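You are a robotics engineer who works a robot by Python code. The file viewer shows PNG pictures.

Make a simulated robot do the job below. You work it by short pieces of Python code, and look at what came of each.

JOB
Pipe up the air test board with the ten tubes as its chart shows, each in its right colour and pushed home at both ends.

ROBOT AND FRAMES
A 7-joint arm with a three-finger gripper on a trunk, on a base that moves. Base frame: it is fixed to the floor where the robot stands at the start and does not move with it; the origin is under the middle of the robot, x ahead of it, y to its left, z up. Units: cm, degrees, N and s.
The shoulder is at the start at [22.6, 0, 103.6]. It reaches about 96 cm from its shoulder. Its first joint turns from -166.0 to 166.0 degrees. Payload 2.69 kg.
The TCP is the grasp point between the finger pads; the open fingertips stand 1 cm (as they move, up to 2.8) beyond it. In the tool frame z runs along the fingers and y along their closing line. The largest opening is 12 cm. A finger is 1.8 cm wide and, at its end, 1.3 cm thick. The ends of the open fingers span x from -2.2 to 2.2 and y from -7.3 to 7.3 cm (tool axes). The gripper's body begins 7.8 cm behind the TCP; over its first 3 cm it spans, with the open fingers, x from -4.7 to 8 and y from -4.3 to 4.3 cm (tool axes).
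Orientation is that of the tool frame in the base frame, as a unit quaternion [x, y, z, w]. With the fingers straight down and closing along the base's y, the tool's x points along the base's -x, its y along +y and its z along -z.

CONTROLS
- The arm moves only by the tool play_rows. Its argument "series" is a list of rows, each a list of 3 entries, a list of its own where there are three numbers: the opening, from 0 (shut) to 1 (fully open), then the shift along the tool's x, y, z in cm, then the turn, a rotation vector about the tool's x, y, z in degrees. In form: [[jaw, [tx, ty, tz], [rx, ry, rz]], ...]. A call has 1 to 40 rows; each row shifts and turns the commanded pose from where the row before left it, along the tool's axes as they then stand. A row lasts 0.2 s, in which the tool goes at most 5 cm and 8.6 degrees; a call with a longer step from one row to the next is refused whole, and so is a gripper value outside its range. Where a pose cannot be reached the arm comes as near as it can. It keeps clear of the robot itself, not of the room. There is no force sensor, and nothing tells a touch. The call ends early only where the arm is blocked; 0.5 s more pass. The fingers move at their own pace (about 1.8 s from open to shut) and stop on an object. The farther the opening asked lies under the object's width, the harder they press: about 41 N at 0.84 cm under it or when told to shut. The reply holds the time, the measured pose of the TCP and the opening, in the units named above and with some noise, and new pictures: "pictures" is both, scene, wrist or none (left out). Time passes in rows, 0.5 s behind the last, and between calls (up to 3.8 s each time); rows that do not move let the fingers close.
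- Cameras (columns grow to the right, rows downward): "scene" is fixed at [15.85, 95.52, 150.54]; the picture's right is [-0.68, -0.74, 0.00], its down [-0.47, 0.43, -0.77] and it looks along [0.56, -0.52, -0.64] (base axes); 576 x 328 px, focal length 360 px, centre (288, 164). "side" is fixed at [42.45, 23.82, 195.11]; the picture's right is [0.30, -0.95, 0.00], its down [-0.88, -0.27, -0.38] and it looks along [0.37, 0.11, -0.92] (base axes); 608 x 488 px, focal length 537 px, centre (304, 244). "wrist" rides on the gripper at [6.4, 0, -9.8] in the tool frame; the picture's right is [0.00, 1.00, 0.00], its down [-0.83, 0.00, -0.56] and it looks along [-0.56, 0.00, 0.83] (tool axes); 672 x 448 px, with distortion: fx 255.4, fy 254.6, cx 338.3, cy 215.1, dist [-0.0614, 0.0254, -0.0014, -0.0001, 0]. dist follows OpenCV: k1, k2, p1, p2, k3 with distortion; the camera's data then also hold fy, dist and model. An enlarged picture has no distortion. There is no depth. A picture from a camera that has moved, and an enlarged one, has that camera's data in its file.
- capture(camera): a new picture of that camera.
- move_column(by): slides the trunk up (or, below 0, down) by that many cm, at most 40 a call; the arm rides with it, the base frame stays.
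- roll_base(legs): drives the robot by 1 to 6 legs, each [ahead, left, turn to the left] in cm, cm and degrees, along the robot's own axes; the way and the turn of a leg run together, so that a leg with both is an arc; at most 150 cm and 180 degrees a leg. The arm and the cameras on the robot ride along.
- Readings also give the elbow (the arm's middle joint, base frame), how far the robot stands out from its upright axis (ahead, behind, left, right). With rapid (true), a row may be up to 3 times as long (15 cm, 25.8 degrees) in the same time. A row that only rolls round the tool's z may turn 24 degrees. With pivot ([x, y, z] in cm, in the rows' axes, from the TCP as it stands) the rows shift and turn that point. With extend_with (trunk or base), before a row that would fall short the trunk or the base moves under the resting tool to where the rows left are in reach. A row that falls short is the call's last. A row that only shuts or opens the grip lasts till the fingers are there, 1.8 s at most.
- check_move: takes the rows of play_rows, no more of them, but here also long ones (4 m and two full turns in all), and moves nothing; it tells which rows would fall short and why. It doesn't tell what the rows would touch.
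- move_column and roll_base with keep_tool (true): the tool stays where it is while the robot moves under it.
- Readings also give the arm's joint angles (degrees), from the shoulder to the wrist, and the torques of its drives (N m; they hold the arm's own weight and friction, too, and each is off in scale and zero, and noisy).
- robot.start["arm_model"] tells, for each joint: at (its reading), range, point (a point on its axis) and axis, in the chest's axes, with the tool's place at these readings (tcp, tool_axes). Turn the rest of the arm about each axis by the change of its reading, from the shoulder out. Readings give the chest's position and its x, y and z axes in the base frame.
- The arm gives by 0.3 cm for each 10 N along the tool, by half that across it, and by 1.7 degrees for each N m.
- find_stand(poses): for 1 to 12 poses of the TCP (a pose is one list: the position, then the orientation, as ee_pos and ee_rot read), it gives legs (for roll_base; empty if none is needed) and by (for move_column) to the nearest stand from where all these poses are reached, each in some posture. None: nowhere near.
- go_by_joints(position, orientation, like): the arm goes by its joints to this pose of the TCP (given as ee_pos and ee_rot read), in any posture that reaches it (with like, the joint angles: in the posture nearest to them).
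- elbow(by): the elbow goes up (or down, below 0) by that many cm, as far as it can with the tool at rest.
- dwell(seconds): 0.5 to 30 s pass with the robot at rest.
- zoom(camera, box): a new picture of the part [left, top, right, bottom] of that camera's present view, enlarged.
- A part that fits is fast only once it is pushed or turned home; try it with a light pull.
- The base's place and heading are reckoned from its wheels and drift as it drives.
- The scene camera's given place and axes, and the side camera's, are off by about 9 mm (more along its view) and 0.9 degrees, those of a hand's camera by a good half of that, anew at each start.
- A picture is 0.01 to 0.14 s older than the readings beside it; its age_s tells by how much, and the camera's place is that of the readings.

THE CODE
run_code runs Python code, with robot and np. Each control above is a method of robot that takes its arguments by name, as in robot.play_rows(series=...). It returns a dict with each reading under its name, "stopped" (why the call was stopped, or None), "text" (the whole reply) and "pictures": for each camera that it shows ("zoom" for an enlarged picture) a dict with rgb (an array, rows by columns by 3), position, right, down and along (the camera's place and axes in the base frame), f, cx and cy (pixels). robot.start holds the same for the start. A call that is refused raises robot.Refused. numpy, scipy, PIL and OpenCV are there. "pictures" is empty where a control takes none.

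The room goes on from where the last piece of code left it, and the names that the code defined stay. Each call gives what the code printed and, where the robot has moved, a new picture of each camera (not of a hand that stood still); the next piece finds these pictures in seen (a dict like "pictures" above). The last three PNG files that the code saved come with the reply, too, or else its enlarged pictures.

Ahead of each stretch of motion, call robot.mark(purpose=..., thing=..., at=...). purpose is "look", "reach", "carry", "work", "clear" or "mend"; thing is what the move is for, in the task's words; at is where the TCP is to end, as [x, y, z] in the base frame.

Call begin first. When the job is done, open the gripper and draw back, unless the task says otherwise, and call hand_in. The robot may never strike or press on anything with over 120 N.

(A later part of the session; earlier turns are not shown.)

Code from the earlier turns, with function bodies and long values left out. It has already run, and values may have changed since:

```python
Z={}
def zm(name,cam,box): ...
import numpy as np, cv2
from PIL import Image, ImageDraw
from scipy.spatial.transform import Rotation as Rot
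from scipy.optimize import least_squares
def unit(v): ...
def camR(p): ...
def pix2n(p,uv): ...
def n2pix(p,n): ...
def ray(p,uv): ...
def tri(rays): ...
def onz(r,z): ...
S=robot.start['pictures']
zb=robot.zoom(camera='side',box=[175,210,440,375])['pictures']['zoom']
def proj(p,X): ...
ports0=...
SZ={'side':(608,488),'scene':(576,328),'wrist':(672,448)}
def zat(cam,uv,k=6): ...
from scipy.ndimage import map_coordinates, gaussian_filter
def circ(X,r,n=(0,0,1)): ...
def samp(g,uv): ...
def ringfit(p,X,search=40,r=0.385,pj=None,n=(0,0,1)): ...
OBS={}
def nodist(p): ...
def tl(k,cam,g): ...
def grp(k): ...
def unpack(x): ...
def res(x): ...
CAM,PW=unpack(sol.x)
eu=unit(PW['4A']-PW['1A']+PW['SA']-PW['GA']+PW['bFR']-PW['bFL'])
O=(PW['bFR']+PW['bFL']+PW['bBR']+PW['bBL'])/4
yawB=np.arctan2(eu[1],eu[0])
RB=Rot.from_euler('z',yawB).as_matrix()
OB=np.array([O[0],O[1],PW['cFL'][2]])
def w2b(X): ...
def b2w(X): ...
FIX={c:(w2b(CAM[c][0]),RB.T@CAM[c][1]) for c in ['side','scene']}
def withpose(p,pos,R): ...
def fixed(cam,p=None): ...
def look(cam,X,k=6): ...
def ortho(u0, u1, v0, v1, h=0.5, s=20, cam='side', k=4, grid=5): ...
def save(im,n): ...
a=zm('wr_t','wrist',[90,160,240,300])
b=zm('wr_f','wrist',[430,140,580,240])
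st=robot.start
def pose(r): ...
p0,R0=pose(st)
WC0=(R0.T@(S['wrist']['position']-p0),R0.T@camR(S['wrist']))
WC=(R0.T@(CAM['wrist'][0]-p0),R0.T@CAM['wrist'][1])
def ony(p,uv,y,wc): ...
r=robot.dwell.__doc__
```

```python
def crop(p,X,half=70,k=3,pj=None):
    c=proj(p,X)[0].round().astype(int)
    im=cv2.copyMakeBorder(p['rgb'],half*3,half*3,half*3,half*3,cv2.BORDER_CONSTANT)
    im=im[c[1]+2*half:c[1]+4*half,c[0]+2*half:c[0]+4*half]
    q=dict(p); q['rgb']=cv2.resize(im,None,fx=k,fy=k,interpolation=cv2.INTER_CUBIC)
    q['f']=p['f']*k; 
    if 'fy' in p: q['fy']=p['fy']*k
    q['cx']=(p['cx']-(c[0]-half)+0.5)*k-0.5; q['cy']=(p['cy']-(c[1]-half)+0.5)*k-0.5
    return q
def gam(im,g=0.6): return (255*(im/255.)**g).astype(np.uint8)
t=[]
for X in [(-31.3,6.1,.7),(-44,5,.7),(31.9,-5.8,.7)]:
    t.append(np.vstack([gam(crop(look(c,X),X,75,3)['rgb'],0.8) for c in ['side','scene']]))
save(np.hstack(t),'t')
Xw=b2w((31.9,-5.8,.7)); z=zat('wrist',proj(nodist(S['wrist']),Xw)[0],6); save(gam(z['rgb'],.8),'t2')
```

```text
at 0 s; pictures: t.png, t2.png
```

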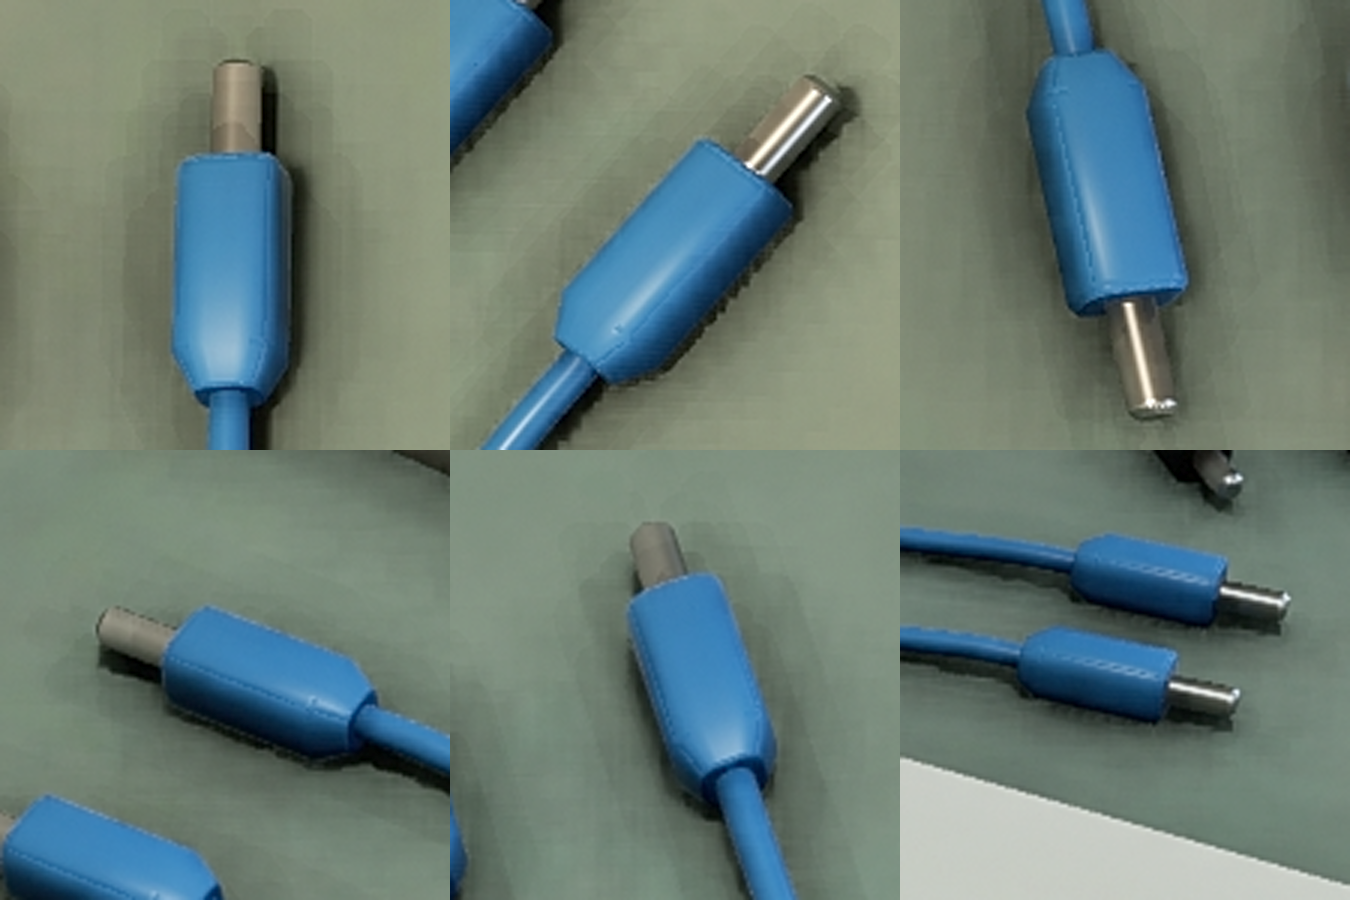

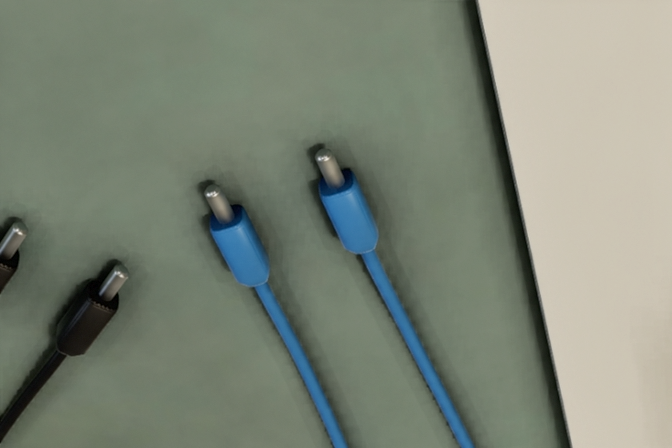

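```python
from scipy.spatial import ConvexHull
# plug frame: x along the pin, origin at the front face of the body, z up when lying
DIM=dict(w=0.65,h=0.65,rc=0.3,L1=2.4,L=3.0,t=0.62,rp=0.3,Lp=1.4,ch=0.07)
def section(w,h,rc,n=4):
    out=[]
    for i,(sy,sz) in enumerate([(1,1),(-1,1),(-1,-1),(1,-1)]):
        for a in np.linspace(0,np.pi/2,n)+i*np.pi/2:
            out.append((sy*(w-rc)+rc*np.cos(a),sz*(h-rc)+rc*np.sin(a)))
    return np.array(out)
def plugpts(D=None):
    D=D or DIM; s=section(D['w'],D['h'],D['rc']); f=lambda x,s:np.c_[np.full(len(s),x),s]
    body=np.vstack([f(0,s*0.94),f(-0.05,s),f(-D['L1'],s),f(-D['L'],s*D['t'])])
    a=np.linspace(0,2*np.pi,20,endpoint=False); c=np.c_[np.cos(a),np.sin(a)]
    pin=np.vstack([f(0,c*D['rp']),f(D['Lp']-D['ch'],c*D['rp']),f(D['Lp'],c*(D['rp']-D['ch']))])
    tube=np.vstack([f(-D['L'],c*.3),f(-D['L']-2,c*.45)])
    return body,pin,tube
def inhull(h,uv,m=0): return (uv@h.equations[:,:2].T+h.equations[:,2]).max(1)<m
def contour(p,X,R,D=None,step=4):
    # silhouette samples: (part, i, j, t), 2D point, normal
    parts=plugpts(D); uv=[proj(p,q@R.T+X) for q in parts]; H=[ConvexHull(u) for u in uv]
    front=(np.array(p['position'])-X)@R[:,0]>0
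    out=[]
    for k in (0,1):
        v=H[k].vertices; acc=0
        for i,j in zip(v,np.roll(v,-1)):
            e=uv[k][j]-uv[k][i]; L=np.linalg.norm(e); n=np.array([e[1],-e[0]])/L
            s=acc
            while s<L: out.append((k,i,j,s/L,*(uv[k][i]+e*s/L),*n)); s+=step
            acc=s-L
    o=np.array(out); q=o[:,4:6]
    keep=np.where(o[:,0]==0,~inhull(H[1],q,2)&~inhull(H[2],q,1),~inhull(H[0],q,2) if not front else ~((o[:,1]<20)&(o[:,2]<20)))
    return o[keep]
def feat(p):
    if '_f' not in p: p['_f']=gaussian_filter((p['rgb']/255.)**0.6,(0.8,0.8,0))
    return p['_f']
def match(p,o,rng):
    f=feat(p); s=np.arange(-rng-1,rng+1.01,0.5); q=o[:,None,4:6]+s[None,:,None]*o[:,None,6:8]
    tv=np.stack([-o[:,7],o[:,6]],1)[:,None]
    v=sum(np.stack([samp(f[...,c],q+tv*d) for c in range(3)],-1) for d in(-1.5,0,1.5))/3
    lum=v.mean(-1,keepdims=True); v=np.concatenate([lum*0.8,(v-lum)/(lum+0.08)*0.7],-1)
    g=np.linalg.norm(v[:,4:]-v[:,:-4],axis=-1); ss=s[2:-2]
    gw=g*np.exp(-0.5*(ss/(rng*0.9))**2); i=gw.argmax(1); ii=np.clip(i,1,len(ss)-2); r=np.arange(len(i))
    a,b,c=g[r,ii-1],g[r,ii],g[r,ii+1]; d=np.clip(0.5*(a-c)/np.minimum(a-2*b+c,-1e-6),-1,1)*0.5
    return ss[i]+d,np.clip(g[r,i]/0.08,0,1)
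def fitplug(views,x0,mk,prior=None,rngs=(10,6,4,2.5,2),mask=None,sd=None):
    # mk(x)->(X,R,D)
    x=np.array(x0,float)
    for rng in rngs:
        X,R,D=mk(x); M=[]
        for p in views:
            o=contour(p,X,R,D); H,W=p['rgb'].shape[:2]
            o=o[(o[:,4]>3)&(o[:,4]<W-4)&(o[:,5]>3)&(o[:,5]<H-4)]
            if mask is not None and len(o): o=o[mask(p,o,X,R)]
            if len(o)==0: continue
            d,w=match(p,o,rng*p.get('rs',1)); M.append((p,o,o[:,4:6]+d[:,None]*o[:,6:8],w))
        def rs(x):
            X,R,D=mk(x); parts=plugpts(D); r=[]
            for p,o,t,w in M:
                al=np.vstack(parts[:2]); off=np.where(o[:,0]==0,0,len(parts[0])); uv=proj(p,al@R.T+X)
                q=uv[(o[:,1]+off).astype(int)]*(1-o[:,3:4])+uv[(o[:,2]+off).astype(int)]*o[:,3:4]
                r.append(((q-t)*o[:,6:8]).sum(1)*w/p.get('rs',1))
            r=np.concatenate(r); c=max(0.5,rng/4); r=np.sign(r)*c*np.sqrt(np.log1p((r/c)**2))
            return np.r_[r,prior(x)] if prior else r
        s=least_squares(rs,x,x_scale='jac',max_nfev=20); x=s.x
    fitplug.sd=np.sqrt(np.diag(np.linalg.pinv(s.jac.T@s.jac))); fitplug.rms=np.sqrt(np.mean(s.fun**2))
    return x
def drawplug(p,X,R,D=None,col=(0,255,0),im=None,g=0.7):
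    im=gam(p['rgb'],g).copy() if im is None else im
    for q in contour(p,X,R,D,step=7)[:,4:6]: cv2.circle(im,tuple((q*16).round().astype(int)),12,col,-1,cv2.LINE_AA,4)
    return im
def Rypr(y,p=0,r=0): return Rot.from_euler('ZYX',[y,p,r],degrees=True).as_matrix()
keys=['w','h','rc','L1','L','t','rp','Lp']; t=[]
for X,y in [((-31.35,7.0,.65),92),((-43.2,5.8,.65),56),((32.0,-6.7,.65),-84),((-35.3,6.7,.65),92)]:
    X=np.array(X); c=X-Rypr(y)[:,0]*.8; V=[look(k,c) for k in ['side','scene']]
    mk=lambda x:(x[:3],Rypr(x[3]),dict(DIM,**dict(zip(keys,x[4:]))))
    x0=np.r_[X,y,[DIM[k] for k in keys]]
    x=fitplug(V,x0,mk,prior=lambda x:(x-x0)[4:]*5); print(x,round(fitplug.rms,2))
    t.append(np.vstack([drawplug(crop(v,c,75,2),*mk(x)) for v in V]))
save(np.hstack(t),'t')
```

```text
[-31.25   6.82   0.74  94.46   0.67   0.62   0.42   2.43   2.99   0.61   0.3    1.34] 0.3
[-43.17   5.7    0.7   54.62   0.64   0.63   0.36   2.47   3.01   0.59   0.14   1.31] 0.35
[ 31.81  -6.71   0.77 -84.29   0.65   0.63   0.35   2.44   2.95   0.61   0.05   1.36] 0.34
[-35.23   6.53   0.72  94.32   0.67   0.6    0.37   2.44   3.     0.61   0.29   1.33] 0.34
at 0 s; pictures: t.png
```

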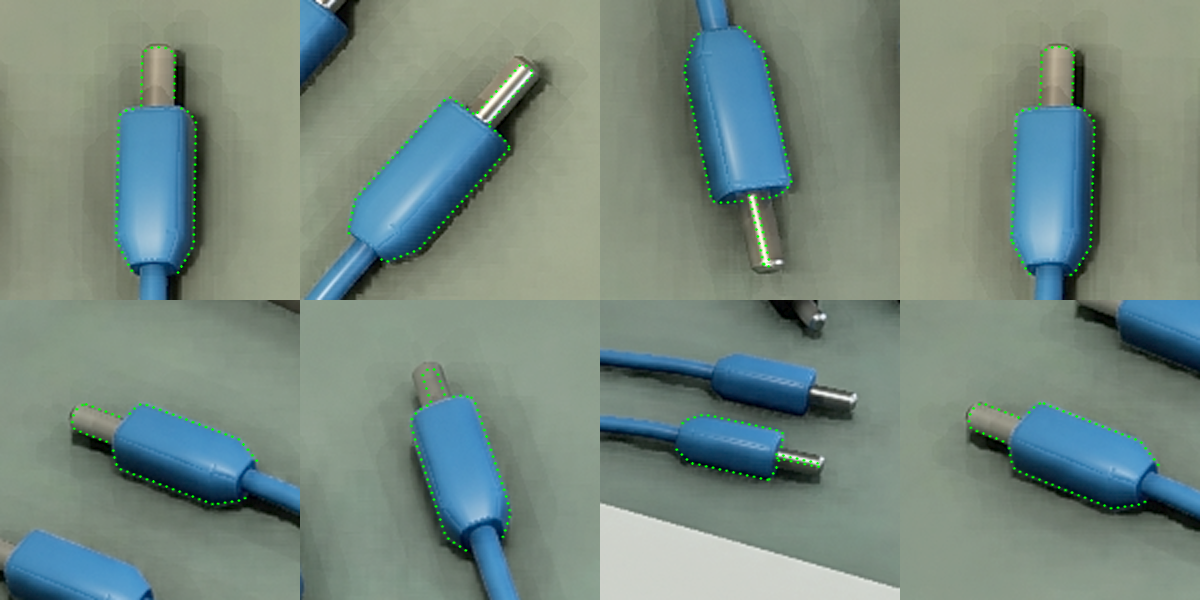

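```python
DIM.update(w=0.65,h=0.65,rc=0.39,L1=2.44,L=3.0,t=0.61,rp=0.3,Lp=1.38)
OB=OB+[0,0,0.07]
PORT={k:w2b(PW[k]) for k in ports0}; FIX={c:(w2b(CAM[c][0]),RB.T@CAM[c][1]) for c in ['side','scene']}
init={'B1a':(-46.5,7.9,56),'B1b':(-43.2,5.7,55),'B2a':(-35.2,6.5,94),'B2b':(-31.25,6.8,94),'B3a':(31.8,-6.7,-84),'B3b':(35.7,-6.2,-84),
'K1a':(41.3,-3.9,-133),'K1b':(44.0,-6.8,-133),'K2a':(42.4,13.8,-128),'K2b':(45.5,11.1,-128),
'R1a':(-38,40.5,53),'R1b':(-35,38.2,50),'R2a':(-20.9,24.4,-21),'R2b':(-21.5,22.5,-20),'B4a':(-13.3,39.3,23),'B4b':(-11.6,35.2,24),
'K4a':(-6.5,31.0,0),'K4b':(-6.5,26.4,-7),'K3a':(-38.6,17.8,-146),'K3b':(-33.6,14.1,-110)}
PL={}; t=[]
def lying(X,y,views=None,free=False,r=0,pt=0,cams=('side','scene'),rngs=(10,6,4,2.5,2)):
    X=np.array(X,float); c=X-Rypr(y,pt)[:,0]*.8; V=views or [look(k,c) for k in cams]
    mk=lambda x:(x[:3],Rypr(*x[3:6]),DIM); x0=np.r_[X,y,pt,r]
    w=np.array([0,0,1,0,.05,.05]) if free else np.array([0,0,100,0,5,5])
    x=fitplug(V,x0,mk,prior=lambda x:(x-x0)*w,rngs=rngs)
    return x,[drawplug(crop(v,x[:3]-Rypr(*x[3:6])[:,0]*.8,75,1),*mk(x)) for v in V]
for k,(u,v,y) in init.items():
    x,ims=lying((u,v,.65),y,free=k[:2] in('R2','K3')); PL[k]=x; print(k,x,round(fitplug.rms,2)); t.append(np.vstack(ims))
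save(np.vstack([np.hstack(t[:10]),np.hstack(t[10:])]),'t')

AM=st['arm_model']; JA=np.array(AM['axis']); JA/=np.linalg.norm(JA,axis=1)[:,None]; JP=np.array(AM['point']); J0=np.array(AM['at']); JR=np.array(AM['range'])
TCP0=np.array(AM['tcp']); TA0=np.diag([-1.,1,-1])
def rod(a,t):
    K=np.array([[0,-a[2],a[1]],[a[2],0,-a[0]],[-a[1],a[0],0]]); return np.eye(3)+np.sin(t)*K+(1-np.cos(t))*K@K
def fk(q):
    R=np.eye(3); t=np.zeros(3); P=[];A=[]
    for i in range(7):
        P.append(R@JP[i]+t); A.append(R@JA[i]); Ri=rod(JA[i],np.radians(q[i]-J0[i]))
        t=t+R@(JP[i]-Ri@JP[i]); R=R@Ri
    return R@TCP0+t,R@TA0,np.array(P),np.array(A)
def jac(q):
    p,R,P,A=fk(q); return p,R,P,np.vstack([np.cross(A,p-P).T,A.T])
p,R,P,A=fk(np.zeros(7)); print(p,R,P,A,sep='\n')
```

```text
B1a [-46.48   8.     0.65  55.23  -0.01   0.02] 0.39
B1b [-43.19   5.71   0.65  55.34  -0.02   0.  ] 0.39
B2a [-35.23   6.5    0.65  94.53   0.03  -0.03] 0.37
B2b [-31.25   6.8    0.65  94.55   0.04  -0.01] 0.35
B3a [ 31.84  -6.7    0.66 -83.77   0.04  -0.03] 0.41
B3b [ 35.82  -6.26   0.65 -83.72  -0.    -0.  ] 0.41
K1a [  40.96   -4.04    0.65 -136.31   -0.02    0.02] 0.47
K1b [  43.74   -6.92    0.65 -136.43   -0.02    0.02] 0.47
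K2a [  42.31   13.66    0.65 -131.76   -0.01   -0.  ] 0.44
K2b [  45.32   11.02    0.65 -131.6    -0.01    0.02] 0.46
R1a [-38.15  40.33   0.65  51.59   0.01   0.01] 0.49
R1b [-35.13  38.14   0.65  47.04   0.03   0.02] 0.51
R2a [-20.79  24.34   0.68 -19.03   7.    12.6 ] 0.44
R2b [-21.47  22.44   0.85 -23.01  -0.91   8.86] 0.44
B4a [-13.34  39.2    0.65  28.06   0.02   0.01] 0.43
B4b [-11.61  35.09   0.65  27.92   0.03   0.01] 0.47
K4a [-6.44 30.96  0.65 -0.27  0.01  0.02] 0.49
K4b [-6.4  26.29  0.65 -7.28  0.01  0.01] 0.53
K3a [ -38.49   17.92    0.48 -150.91    4.89    1.94] 0.36
K3b [ -33.68   14.09    0.71 -114.84    0.11   23.15] 0.4
[ 10.     0.01 -95.54]
[[-1. -0. -0.]
 [-0.  1. -0.]
 [ 0. -0. -1.]]
[[ 10.     0.    10.  ]
 [ 10.     0.     0.  ]
 [ 10.    -0.   -10.8 ]
 [ 13.53  -0.   -36.  ]
 [ 10.     0.   -47.52]
 [ 10.     0.   -72.  ]
 [ 10.     0.   -79.  ]]
[[ 0.  0. -1.]
 [-0. -1.  0.]
 [-0.  0. -1.]
 [ 0. -1. -0.]
 [ 0.  0. -1.]
 [-0. -1. -0.]
 [ 0.  0. -1.]]
at 0 s; pictures: t.png
```

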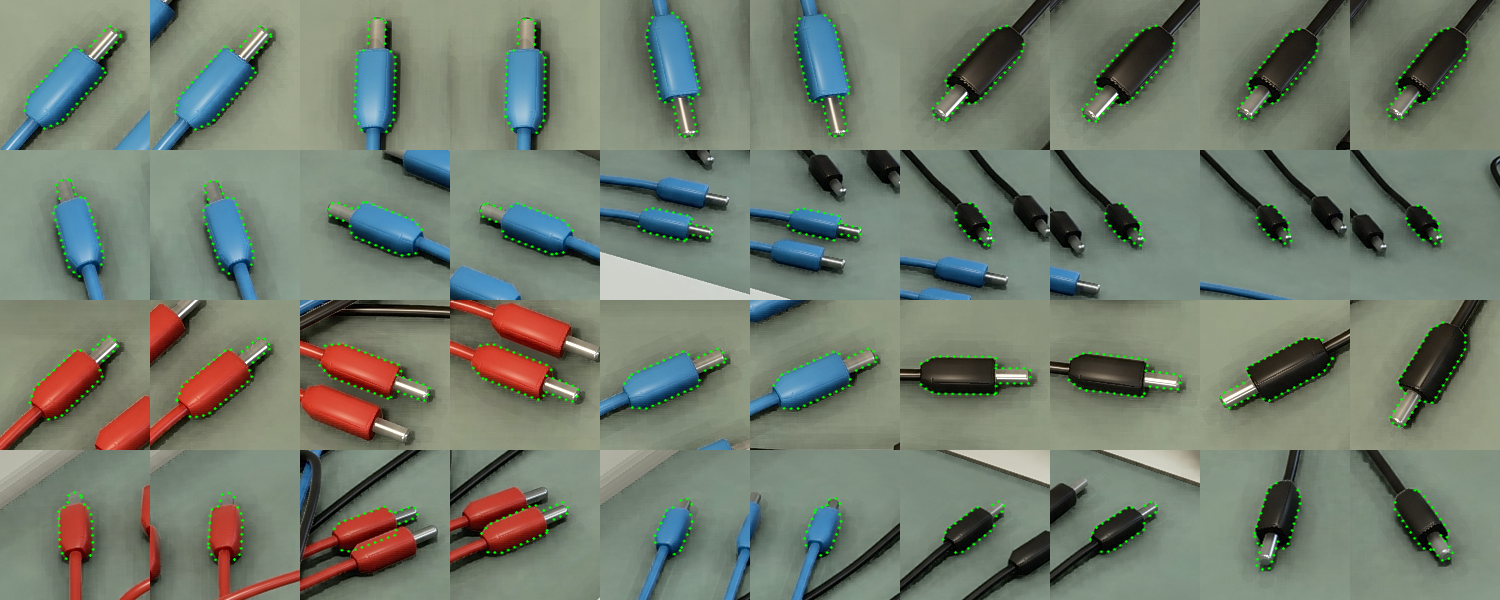

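```python
Rz=lambda a:rod(np.array([0,0,1.]),np.radians(a)); Ry=lambda a:rod(np.array([0,1.,0]),np.radians(a)); Rx=lambda a:rod(np.array([1.,0,0]),np.radians(a))
E0=np.array([3.53,0,-36.]); F0=np.array([-3.53,0,-36.]); LT=23.54; SH=np.array([10.,0,0])
def zyz(M):
    b=np.degrees(np.arccos(np.clip(M[:,2,2],-1,1))); a=np.degrees(np.arctan2(M[:,1,2],M[:,0,2])); c=np.degrees(np.arctan2(M[:,2,1],-M[:,2,0]))
    w=lambda x:(x+180)%360-180
    return [np.stack([w(-a),-b,w(-c)],1),np.stack([w(-a+180),b,w(-c+180)],1)]
PSI=np.arange(-180,180,5.)
def ik(p,R,psi=PSI):
    # chest frame; returns joints, swivel (0 = elbow up), elbow position
    W=p-R[:,2]*LT-SH; D=np.linalg.norm(W); l=np.linalg.norm(E0); g=np.degrees(np.arctan2(3.53,36))
    if D>=2*l: return np.zeros((0,7)),np.zeros(0),np.zeros((0,3))
    q4=2*np.degrees(np.arccos(D/2/l))+2*g
    W0_=E0+Ry(-q4)@F0; w0=unit(W0_); e0=unit(E0-w0*(E0@w0)); A0=np.stack([w0,e0,np.cross(w0,e0)],1)
    w=W/D; up=unit(np.array([0,0,1.])-w*w[2]); sd=np.cross(w,up); s=np.radians(psi)
    e=np.cos(s)[:,None]*up+np.sin(s)[:,None]*sd
    A1=np.stack([np.tile(w,(len(s),1)),e,np.cross(w,e)],2); Rs=A1@A0.T
    Mw=np.transpose(Rs@Ry(-q4),(0,2,1))@(R@TA0); out=[]
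    for a in zyz(Rs):
        for b in zyz(Mw): out.append(np.c_[a,np.full(len(s),q4),b])
    return np.vstack(out),np.tile(psi,4),np.tile(Rs@E0+SH,(4,1))
def margin(Q): return np.minimum(Q-JR[:,0],JR[:,1]-Q).min(-1)
ZC=103.55-OB[2]
def chestT(stand):
    u,v,h=stand[:3]; R=Rz(h); return np.array([u,v,ZC-(stand[3] if len(stand)>3 else 0)])+R@[12.61,0,0],R
def toch(stand,p,R):
    c,Rc=chestT(stand); return Rc.T@(p-c),Rc.T@R
q=np.array([20,100,30,80,40,70,10.]); p,R,_,_=fk(q); Q,ps,E=ik(p,R,np.arange(-180,180,.2)); print(np.abs(Q-q).max(1).min())
ALPHA=28.; ZT=2.75; LG=1.85
def grip(alpha=ALPHA,L=LG,c=0.0):
    # tool pose in the plug frame
    a=np.radians(alpha); z=np.array([np.sin(a),0,-np.cos(a)]); x=np.array([-np.cos(a),0,-np.sin(a)]); R=np.stack([x,np.cross(z,x),z],1)
    corner=np.array([-L,0,-0.65+c+1.32*np.sin(a)])
    return corner-R@[0.9,0,ZT],R
def pickpose(x,alpha=ALPHA,L=LG,c=0.0):
    Rp=Rypr(*x[3:6]); g,G=grip(alpha,L,c); return x[:3]+Rp@g,Rp@G
def Rins(az):
    a=np.array([np.cos(np.radians(az)),np.sin(np.radians(az)),0]); d=np.array([0,0,-1.]); return np.stack([d,np.cross(-a,d),-a],1)
def inspose(k,az,up=0,alpha=ALPHA):
    g,G=grip(alpha); Rp=Rins(az); return PORT[k]+[0,0,up]+Rp@g,Rp@G
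def best(stand,p,R,hmin=18,show=False):
    Q,ps,E=ik(*toch(stand,p,R))
    if len(Q)==0: return -99,None
    m=np.minimum(margin(Q),(E[:,2]+ZC-hmin)*3); m=np.minimum(m,(Q[:,3]-25))
    i=m.argmax(); return m[i],Q[i]
print(inspose('SA',90))
for stand in [(u,v,90) for v in(-56,-64,-72) for u in (10,25,40,55)]:
    print(stand,[int(best(stand,*pickpose(PL[k]))[0]) for k in ['B3a','B3b','K1a','K1b','K2a','K2b']],[[int(best(stand,*inspose(k,az))[0]) for az in (0,45,90,135,180)] for k in ['SA','2A','FB','4B']])
```

```text
0.09514590308617699
(array([18.4 ,  1.41,  8.01]), array([[ 0.  ,  1.  ,  0.  ],
       [ 0.47, -0.  ,  0.88],
       [ 0.88,  0.  , -0.47]]))
(10, -56, 90) [23, 24, 16, 17, 9, 10] [[22, -7, -17, 9, 24], [23, 1, -27, -23, 5], [24, 11, -9, 8, 24], [6, -19, -37, -10, 14]]
(25, -56, 90) [23, 23, 20, 19, 18, 17] [[23, 7, -19, -6, 22], [19, 23, -4, -23, 0], [23, 23, 0, 1, 23], [23, 3, -24, -30, -1]]
(40, -56, 90) [20, 19, 23, 19, 22, 21] [[23, 23, -2, -9, 18], [-2, 24, 18, -3, 6], [0, 25, 19, 8, 23], [16, 23, 0, -24, -6]]
(55, -56, 90) [24, 23, 20, 15, 25, 24] [[-5, 24, 21, 3, 22], [-99, 0, 25, 21, 23], [-99, 20, 24, 22, 24], [-7, 23, 15, -1, 4]]
(10, -64, 90) [24, 24, 15, 14, -99, -99] [[23, 5, -5, 19, 25], [24, 7, -20, -12, 18], [23, 22, 3, 21, 24], [18, -11, -30, -4, 23]]
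(25, -64, 90) [20, 20, 21, 20, 13, 15] [[25, 17, -6, 6, 24], [20, 23, 0, -12, 13], [22, 24, 11, 15, 24], [24, 8, -21, -19, 10]]
(40, -64, 90) [19, 17, 24, 24, 20, 19] [[20, 23, 6, 3, 23], [-11, 23, 23, 3, 19], [-99, 23, 23, 21, 24], [17, 23, 1, -15, 7]]
(55, -64, 90) [21, 21, 24, 23, 23, 23] [[-99, 23, 23, 14, 23], [-99, -99, 24, 23, 23], [-99, -99, 25, 23, 24], [-99, 24, 23, 3, 16]]
(10, -72, 90) [20, 20, 14, 14, -99, -99] [[25, 19, 7, 23, 24], [25, 17, -9, 0, 23], [23, 23, 17, 23, 23], [23, -1, -18, 5, 24]]
(25, -72, 90) [18, 18, 19, 19, -99, -99] [[24, 23, 6, 19, 24], [18, 24, 6, 0, 23], [-99, 25, 22, 23, 24], [25, 16, -12, -6, 23]]
(40, -72, 90) [16, 15, 24, 24, -99, -1] [[11, 24, 17, 17, 25], [-99, 24, 23, 12, 23], [-99, 23, 24, 23, 24], [15, 24, 6, -3, 21]]
(55, -72, 90) [18, 17, 25, 24, -99, 12] [[-99, 23, 23, 23, 25], [-99, -99, 23, 23, 25], [-99, -99, 23, 24, 23], [-99, 25, 23, 11, 23]]
at 0 s; pictures: none, as the robot has not moved
```

```python
sc=fixed('scene'); sd=fixed('side'); hf=-OB[2]
for nm,uv in [('tripod foot',(485,322)),('pallet leg L',(357,92)),('pallet leg R',(500,135)),('table leg FR',(380,225))]:
    print(nm,onz(ray(sc,uv),hf))
for nm,a,b in [('chart TL',(299,74),(195,50)),('chart TR',(506,73),(268,11)),('chart BL',(300,200),(242,132)),('chart BR',(479,198),(301,83))]:
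    print(nm,tri([ray(sd,a),ray(sc,b)]))
z1=fixed('scene',Z['sc_b1']); z2=fixed('scene',Z['sc_b2']); z3=fixed('scene',Z['sc_b3']); zs=fixed('side',zb)
print('knob',tri([ray(zs,(66,143)),ray(z1,(174,168))]))
print('reg corner',tri([ray(zs,(47,205)),ray(z1,(256,280))]),tri([ray(zs,(88,205)),ray(z1,(297,243))]))
print('cyl corner',tri([ray(zs,(168,202)),ray(z1,(379,135))]),tri([ray(zs,(205,202)),ray(z1,(413,100))]))
print('valve',tri([ray(zs,(227,287)),ray(z2,(204,243))]),tri([ray(zs,(227,385)),ray(z2,(365,296))]))
save(gam(robot.zoom(camera='scene',box=[290,0,576,328])['pictures']['zoom']['rgb'],.6),'t')
save(gam(robot.zoom(camera='scene',box=[170,0,330,140])['pictures']['zoom']['rgb'],.8),'t2')
```

```text
tripod foot [ 28.31 -74.22 -81.71]
pallet leg L [189.89  48.8  -81.71]
pallet leg R [181.39 -64.15 -81.71]
table leg FR [ 57.64 -17.49 -81.71]
chart TL (array([-1.78, 37.66, 26.35]), [0.25969428513985676, 0.2596942851398559])
chart TR (array([40.19, 38.39, 26.32]), [0.1474803321780771, 0.14748033217807663])
chart BL (array([-1.64, 22.53,  1.3 ]), [0.24579265182050664, 0.2457926518205086])
chart BR (array([41.19, 23.95, -0.45]), [0.06253921990450487, 0.06253921990449936])
knob (array([-22.18,   7.87,   6.85]), [0.11989734136419272, 0.11989734136418978])
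reg corner (array([-24.  ,   2.55,   3.9 ]), [0.10976569968365005, 0.10976569968365853]) (array([-20.29,   2.82,   3.09]), [0.12075437485258951, 0.12075437485258911])
cyl corner (array([-12.67,   2.88,   4.12]), [0.034891218702258135, 0.03489121870225886]) (array([-9.22,  2.99,  3.86]), [0.021243344147385986, 0.021243344147385306])
valve (array([-6.99, -5.2 ,  3.81]), [0.00970256033652374, 0.009702560336518727]) (array([ -6.84, -13.99,   3.94]), [0.18134681633923075, 0.18134681633923092])
at 0 s; pictures: t.png, t2.png
```

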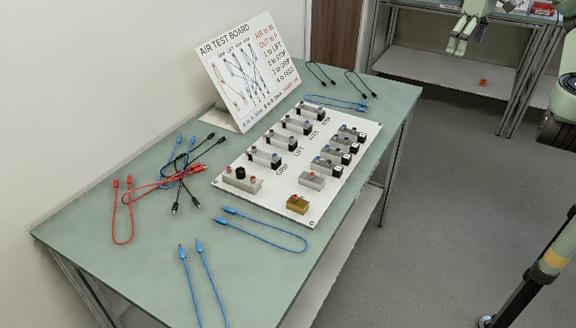

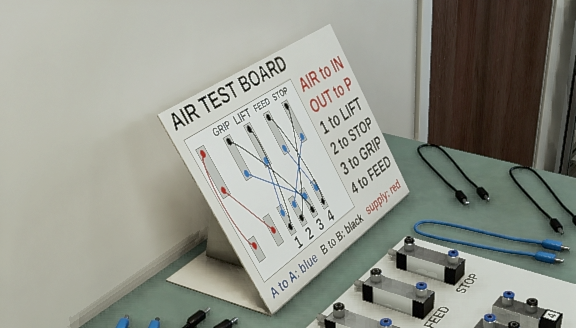

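```python
from scipy.interpolate import BSpline
LOG=[]
class G: pass
G.corr=np.zeros(4)   # du,dv,dh,dyaw : odometry frame -> board frame
G.last=st; G.jaw=1.0; G.cmd=pose(st); G.stand=0
def o2b(p,R,corr=None):
    c=G.corr if corr is None else corr; Q=Rz(c[3]); return Q@w2b(p)+c[:3],Q@RB.T@R
def b2o(p,R):
    Q=Rz(G.corr[3]); return b2w(Q.T@(p-G.corr[:3])),RB@Q.T@R
def now(): return o2b(*pose(G.last))
def cmdb(): return o2b(*G.cmd)
def chest():
    return o2b(np.array(G.last['chest position']),np.array(G.last['chest axes']).T)
def rv(R): return Rot.from_matrix(R).as_rotvec(degrees=True)
def ev_(r): return Rot.from_rotvec(r,degrees=True).as_matrix()
def sstep(s,a,b):
    x=np.clip((s-a)/(b-a),0,1); return x*x*(3-2*x)
def curve(pts,rotf,vmax=4.2,wmax=8.0,acc=3.0,vend=None,N=400):
    pts=np.array(pts,float); n=len(pts); k=min(3,n-1)
    sp=BSpline(np.r_[[0]*k,np.linspace(0,1,n-k+1),[1]*k],pts,k); P=sp(np.linspace(0,1,N))
    L=np.r_[0,np.cumsum(np.linalg.norm(np.diff(P,axis=0),axis=1))]
    s=np.linspace(0,1,N)
    if L[-1]>1e-6: P=np.stack([np.interp(s*L[-1],L,P[:,i]) for i in range(3)],1)
    Rs=Rot.from_matrix(np.array([rotf(x) for x in s])); da=np.degrees((Rs[:-1].inv()*Rs[1:]).magnitude())
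    c=np.r_[0,np.cumsum(np.sqrt((L[-1]/(N-1)/vmax)**2+(da/wmax)**2)+1e-9)]; T=c[-1]
    m=max(int(np.ceil(T+acc)) if T>acc else int(np.ceil(2*np.sqrt(T*acc))),2)
    tt=(np.arange(m)+0.5); w=np.minimum(1,np.minimum(tt,m-tt)/acc); w=np.cumsum(w)/w.sum()*T
    ss=np.interp(w,c,s)
    return [(np.array([np.interp(x,s,P[:,i]) for i in range(3)]),rotf(x)) for x in ss]
def slerpf(Ra,Rb,a=0,b=1,long=False):
    r=rv(Ra.T@Rb)
    if long: r=r-360*unit(r)
    return lambda s:Ra@ev_(r*sstep(s,a,b))
def line(p,R=None,vmax=2.0,start=None,acc=2.0):
    p0,R0=start or cmdb(); R=R0 if R is None else R; r=rv(R0.T@R)
    return curve([p0,p],lambda s:R0@ev_(r*s),vmax=vmax,acc=acc,N=30)
def torows(path,jaw):
    p,R=cmdb(); rows=[]; jaw=np.broadcast_to(jaw,len(path))
    for (p1,R1),j in zip(path,jaw):
        rows.append([float(j),[float(x) for x in R.T@(p1-p)],[float(x) for x in rv(R.T@R1)]]); p,R=p1,R1
    return rows
def status():
    p,R=now(); pc,Rc=cmdb(); r=G.last
    print('t',r['t'],'tcp',p,'err',p-pc,rv(R@Rc.T),'open',r['opening'],'q',np.array(r['joint angles']).round(0),'tau',np.array(r['joint torques']),'stop',r['stopped'])
def play(path,jaw=None,quiet=False,**kw):
    jaw=np.broadcast_to(G.jaw if jaw is None else jaw,len(path))
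    for i in range(0,len(path),40):
        r=robot.play_rows(series=torows(path[i:i+40],jaw[i:i+40]),**kw); G.last=r; G.jaw=float(jaw[i:i+40][-1]); G.cmd=b2o(*path[i:i+40][-1])
        LOG.append((G.stand,{k:v for k,v in r.items() if k!='pictures'},G.cmd))
        if r['stopped'] or 'short' in r['text']:
            print(r['text']); status(); G.cmd=pose(r); raise RuntimeError('stopped')
    if not quiet: status()
    return r
def check(path):
    r=robot.check_move(series=torows(path[-40:] if len(path)<=40 else [path[i] for i in np.linspace(0,len(path)-1,40).round().astype(int)],G.jaw)); return r['text']
def mark(purpose,thing,p): robot.mark(purpose=purpose,thing=thing,at=[float(x) for x in b2o(np.array(p,float),np.eye(3))[0]])
def standnow():
    c,Rc=chest(); b=c-Rc[:,0]*12.61; return np.array([b[0],b[1],np.degrees(np.arctan2(Rc[1,0],Rc[0,0])),ZC-c[2]])
def legto(u,v,h):
    s=standnow(); d=Rz(s[2]).T@[u-s[0],v-s[1],0]; dh=h-s[2]
    # the way and the turn run together (arc)
    a=np.radians(dh); 
    if abs(a)>1e-4: d[:2]=np.linalg.solve(np.array([[np.sin(a),-(1-np.cos(a))],[1-np.cos(a),np.sin(a)]])/a,d[:2])
    return [float(d[0]),float(d[1]),float(dh)]
print(standnow(),legto(50,-63,90))
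mark('reach','blue tube',(31.6,-4.2,4))
r=robot.roll_base(legs=[legto(50,-63,90)]); G.last=r; G.cmd=pose(r); G.stand=1
print(r['text']); print(standnow(),now())
```

```text
[  8.33 -82.7   72.94   0.  ] [25.758589776682054, -38.42686556918617, 17.06482689628706]
t: 3.5
ee_pos: [84.02, -24.46, 112.81]
ee_rot: [-0.146, 0.989, 0.001, 0.0]
opening: 12.01
joint angles: [74.9, 111.5, -48.2, 113.3, -50.0, 115.2, -124.0]
joint torques: [0.55, 10.47, 5.7, -2.18, 0.19, 0.12, -0.23]
elbow: [72.17, -53.71, 119.01]
trunk travel left (down, up): [-61.3, 0.0]
robot x, y, heading: [30.68, -33.98, 16.7]
stands out: [58.6, 30.6, 30.6, 37.9]
chest position: [42.93, -30.42, 103.54]
chest axes: [[0.9572, 0.2893, -0.0001], [-0.2893, 0.9572, 0.0003], [0.0001, -0.0003, 1.0]]
[ 49.96 -63.2   89.75   0.01] (array([56.37, -9.56, 31.1 ]), array([[-0., -1., -0.],
       [-1.,  0.,  0.],
       [-0.,  0., -1.]]))
at 3 s; pictures: scene, wrist, side
```

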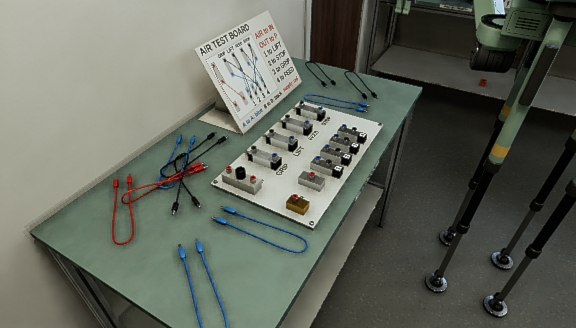

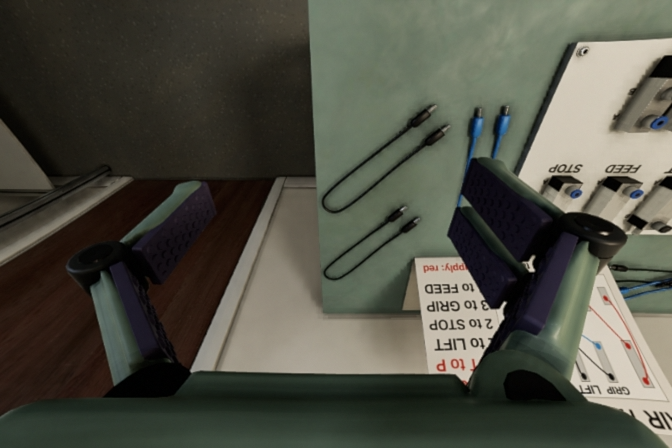

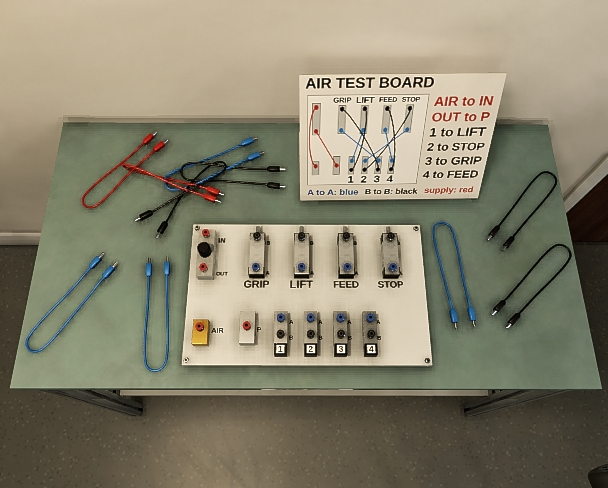

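```python
G.mount=WC; VIEWS=[]
def wcam(p=None,tool=None):
    tp,tR=tool or now(); return withpose(p if p is not None else S['wrist'],tp+tR@G.mount[0],tR@G.mount[1])
def wlook(X,k=6,tool=None):
    return wcam(zat('wrist',proj(nodist(wcam(tool=tool)),X)[0],k),tool)
def toolread(pics):
    # tool pose (odometry frame) averaged from the camera data in several pictures
    Rs=Rot.from_matrix([camR(p)@WC0[1].T for p in pics]).mean().as_matrix()
    return np.mean([p['position'] for p in pics],0)-Rs@WC0[0],Rs
def seeports(keys=None,tol=1.0,minsc=6.0,show=False,add=True,verbose=True):
    c=wcam(); obs={}; pics=[]; t=[]
    for k in keys or PORT:
        X=PORT[k]; q=(X-c['position'])@camR(c)
        if q[2]<3: continue
        u=proj(nodist(c),X)[0]
        if not(8<u[0]<664 and 8<u[1]<440): continue
        kz=float(np.clip(q[2]/6,2,6)); raw=zat('wrist',u,kz); pics.append(raw); z=wcam(raw)
        uv,s,r=ringfit(z,X,int(min(60,tol*z['f']/q[2])+3))
        if s>minsc and abs(r-0.382)<0.02: obs[k]=pix2n(z,uv)[0]
        if verbose: print(k,round(s,1),round(r,3),(uv-proj(z,X)[0])*q[2]/z['f'],'ok' if k in obs else '',end=' | ')
    if verbose: print()
    if not pics: return None
    v=dict(stand=G.stand,tool=toolread(pics),obs=[(PORT[k],n) for k,n in obs.items()],keys=list(obs))
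    if add and obs: VIEWS.append(v)
    G.pics=pics
    return v
VIEWS.append(dict(stand=0,tool=(p0,R0),obs=[(w2b(PW[k]),pix2n(*OBS[k,c])[0]) for k,c in OBS if c=='wrist' and k[0]!='c'],keys=[]))
def calib(sp=0.04,sr=0.06,verbose=True,last=None):
    VV=VIEWS if last is None else VIEWS[-last:]
    sts=sorted({v['stand'] for v in VV}); n=len(sts)
    def un(x):
        M=(WC0[0]+x[:3],WC0[1]@ev_(x[3:6])); C={s:x[6+4*i:10+4*i] for i,s in enumerate(sts)}; return M,C,x[6+4*n:].reshape(-1,6)
    def rs(x):
        M,C,D=un(x); r=list(x[:3]/0.35)+list(x[3:6]/0.5)
        for s in sts: r+=list(C[s]/np.array([2,2,1,2]))+[(C[s][2]-C[sts[0]][2])/0.05]
        for v,d in zip(VV,D):
            p,R=o2b(*v['tool'],C[v['stand']]); p=p+d[:3]; R=R@ev_(d[3:]); r+=list(d[:3]/sp)+list(d[3:]/sr)
            X=np.array([o[0] for o in v['obs']]); q=(X-(p+R@M[0]))@(R@M[1])
            r+=list(((q[:,:2]/q[:,2:]-np.array([o[1] for o in v['obs']]))*q[:,2:]/0.015).ravel())
        return np.array(r)
    s=least_squares(rs,np.zeros(6+4*n+6*len(VV)),loss='soft_l1',f_scale=2); M,C,D=un(s.x)
    G.mount=M
    if G.stand in C: G.corr=C[G.stand]
    if verbose: print('mount',s.x[:6],'sd',np.sqrt(np.diag(np.linalg.inv(s.jac.T@s.jac)))[:6],'corr',G.corr,'rms',np.sqrt(np.mean(s.fun**2)).round(2),'last dev',D[-1])
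v=seeports(tol=1.5); print([p['position'] for p in G.pics][:4]); calib()
hp,hR=pickpose(PL['B3a']); hov=hp-hR[:,2]*1.5+[0,0,2.5]
p,R=cmdb()
for lg in (False,True):
    path=curve([p,(p+hov)/2+[0,0,4],hov-hR[:,2]*6,hov],slerpf(R,hR,0,0.9,lg)); print(len(path),rv(R.T@hR),check(path))
```

```text
FB 1.5 0.391 [0.08 1.01]  | FA 9.0 0.391 [ 0.91 -0.08] ok | SB 1.0 0.482 [-1.03 -1.3 ]  | SA 9.0 0.39 [ 0.86 -0.12] ok | 4A 9.2 0.391 [ 0.97 -0.17] ok | 
[array([ 77.81, -26.33, 122.48]), array([ 77.81, -26.33, 122.48]), array([ 77.81, -26.33, 122.48]), array([ 77.81, -26.33, 122.48])]
mount [-0.   -0.01  0.05 -0.9  -0.33 -0.24] sd [0.34 0.34 0.32 0.06 0.27 0.39] corr [ 0.51  0.14 -0.17  0.41] rms 0.4 last dev [ 0.    0.    0.02 -0.04 -0.01 -0.  ]
28 [ 42.09  -2.36 168.92] every row is in reach
29 [ 42.09  -2.36 168.92] would fall short: row 12, 13, 14, 15, 16, 17, 18, 19, 20, 21, 22, 23, 24, 25, 26, 27 (row 12: joint 6, 7 at its end (1 is at the shoulder); short by 0.5 cm and 5.0 degrees; another posture of the arm reaches the last pose; with extend_with the robot looks for a place from which the rows are in reach)
at 3 s; pictures: scene, wrist, side, 160_zoom.png, 161_zoom.png, 162_zoom.png
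```

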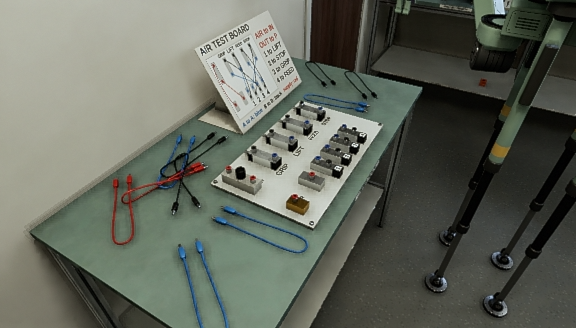

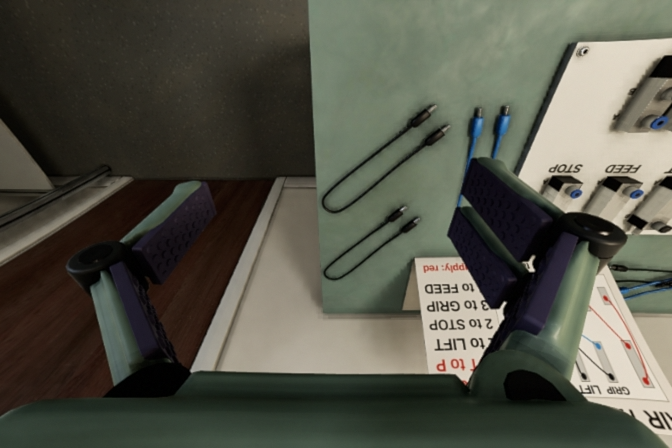

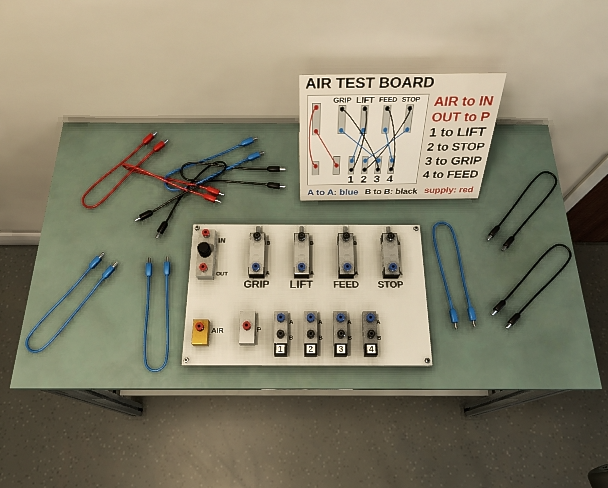

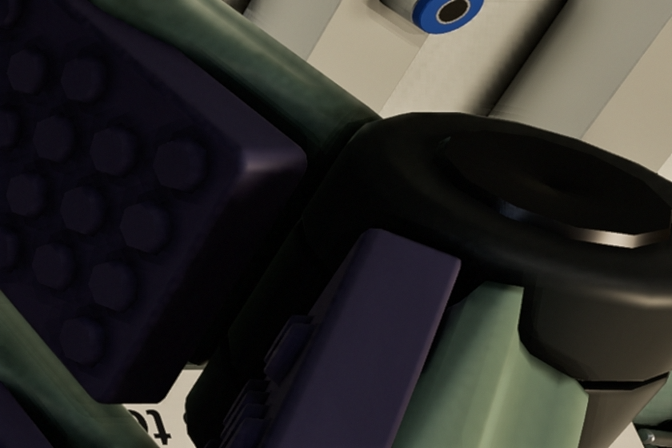

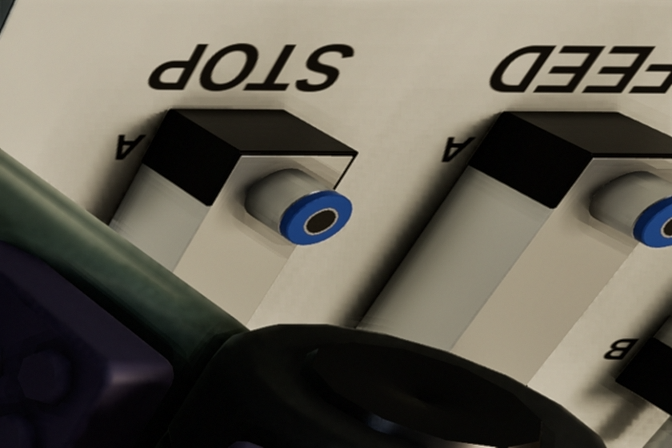

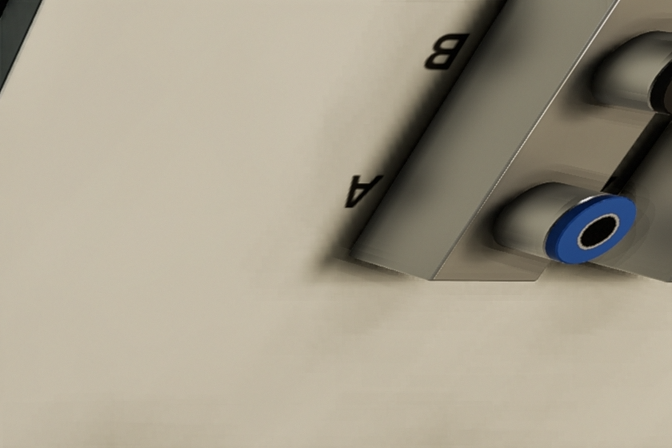

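```python
hp,hR=pickpose(PL['B3a']); hov=hp-hR[:,2]*1.5+[0,0,2.0]
p,R=cmdb()
path=curve([p,(p+hov)/2+[0,0,4],hov-hR[:,2]*6,hov],slerpf(R,hR,0,0.9))
mark('reach','blue tube, plug for STOP A',hp)
play(path,np.interp(np.arange(len(path)),[0,14],[1,0.215]))
v=seeports(tol=1.2); calib()
c=hp+hR[:,2]*1.5
save(np.hstack([gam(look('scene',c+[0,0,2],6)['rgb'])]),'t')
save(gam(wlook(hov+hR[:,2]*3,3)['rgb']),'t2')
```

```text
t 9.4 tcp [31.39 -3.94  6.76] err [-0.12 -0.27 -0.04] [-0.03 -0.13  0.08] open 2.66 q [ 26. 110. -99. 100. -46.  92.  62.] tau [ 0.67 15.01  7.52 -0.78  0.87  0.6  -0.07] stop None
4B 6.5 0.374 [-0.55  0.03] ok | 
mount [-0.    0.2   0.05 -0.9  -0.35 -0.21] sd [0.1  0.09 0.31 0.06 0.27 0.39] corr [ 0.72  0.1  -0.18  0.45] rms 0.38 last dev [ 0. -0. -0. -0.  0.  0.]
at 9 s; pictures: scene, wrist, side, t.png, t2.png
```

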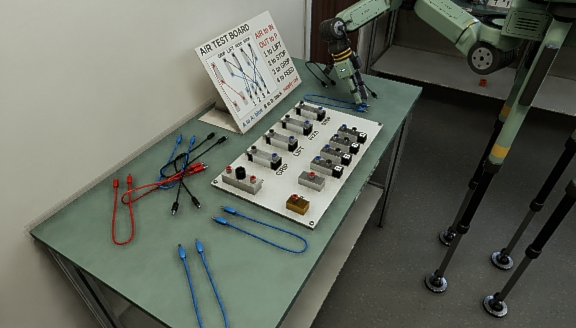

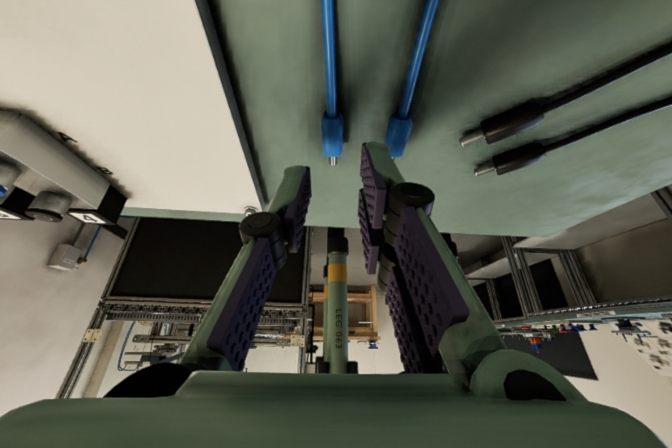

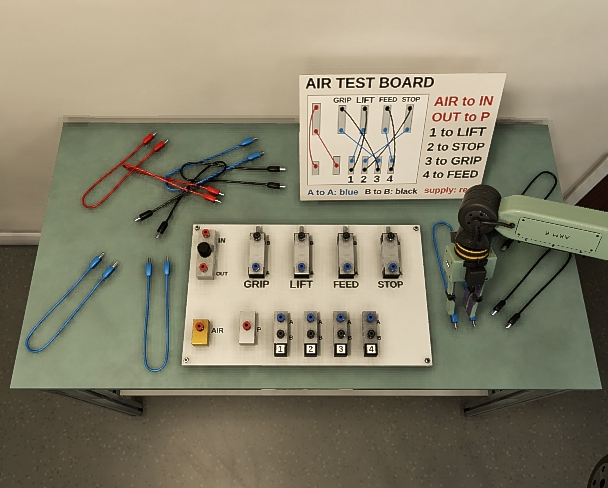

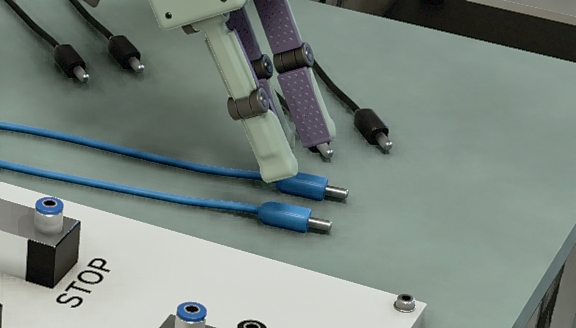

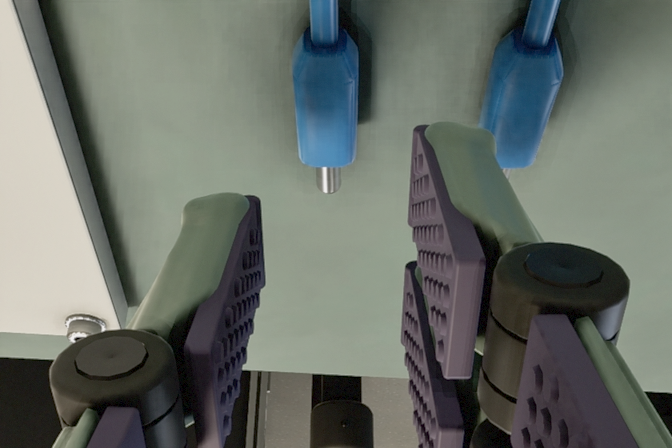

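```python
def plugobs(x,k=None,rngs=(14,8,4,2.5,2),mask=None):
    X=x[:3]; R=Rypr(*x[3:6]); c=X-R[:,0]*1.2; w=wcam(); q=(c-w['position'])@camR(w)
    z=wlook(c,float(np.clip(q[2]/6,2,6))); d=unit(c-w['position']); a=unit(np.cross(d,[0,0,1])); b=np.cross(d,a)
    mk=lambda y:(X+a*y[0]+b*y[1],R,DIM); y=fitplug([z],[0,0],mk,rngs=rngs,mask=mask)
    c2=c+a*y[0]+b*y[1]; print('plug shift',y,round(fitplug.rms,2))
    return (c,pix2n(z,proj(z,c2))[0]),drawplug(crop(z,c2,110,1),*mk(y))
t=[]
for k in ['B3a','B3b','K1a','K1b']:
    o,im=plugobs(PL[k]); VIEWS[-1]['obs'].append(o); t.append(im)
save(np.hstack(t),'t')
calib()
tp,tR=now(); c=tp+tR[:,2]*1.5
Fv={k:crop(look(k,c),c,100,4) for k in ['scene','side']}
Fv['wrist']=wlook(tp+tR[:,2]*2.5+tR[:,0]*0.5,6)
def padmodel(op,zt=2.75):
    out=[]
    for x0,x1,s in [(-.9,.9,-1),(.42,2.24,1),(-2.24,-.42,1)]:
        y=s*op/2; out.append(np.array([[x0,y,zt-4.9],[x0,y,zt],[x1,y,zt],[x1,y,zt-4.9]]))
    return out
def drawpads(p,im=None,tool=None,op=None,zt=2.75,g=0.6):
    tp,tR=tool or now(); im=gam(p['rgb'],g).copy() if im is None else im
    for q in padmodel(op or G.last['opening'],zt): cv2.polylines(im,[(proj(p,q@tR.T+tp)*16).round().astype(np.int32)],False,(255,255,0),1,cv2.LINE_AA,4)
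    return im
save(np.hstack([drawpads(Fv['scene']),drawpads(Fv['side'])]),'t2'); save(drawpads(Fv['wrist']),'t3')
```

```text
plug shift [ 0.24 -0.06] 0.45
plug shift [ 0.24 -0.01] 0.37
plug shift [0.17 0.14] 0.48
plug shift [0.19 0.1 ] 0.52
mount [ 0.08  0.3   0.02 -0.9  -0.55  0.05] sd [0.1  0.06 0.31 0.06 0.14 0.14] corr [ 0.75 -0.07 -0.12  0.66] rms 0.78 last dev [ 0.    0.01  0.05 -0.02 -0.01  0.07]
at 9 s; pictures: t.png, t2.png, t3.png
```

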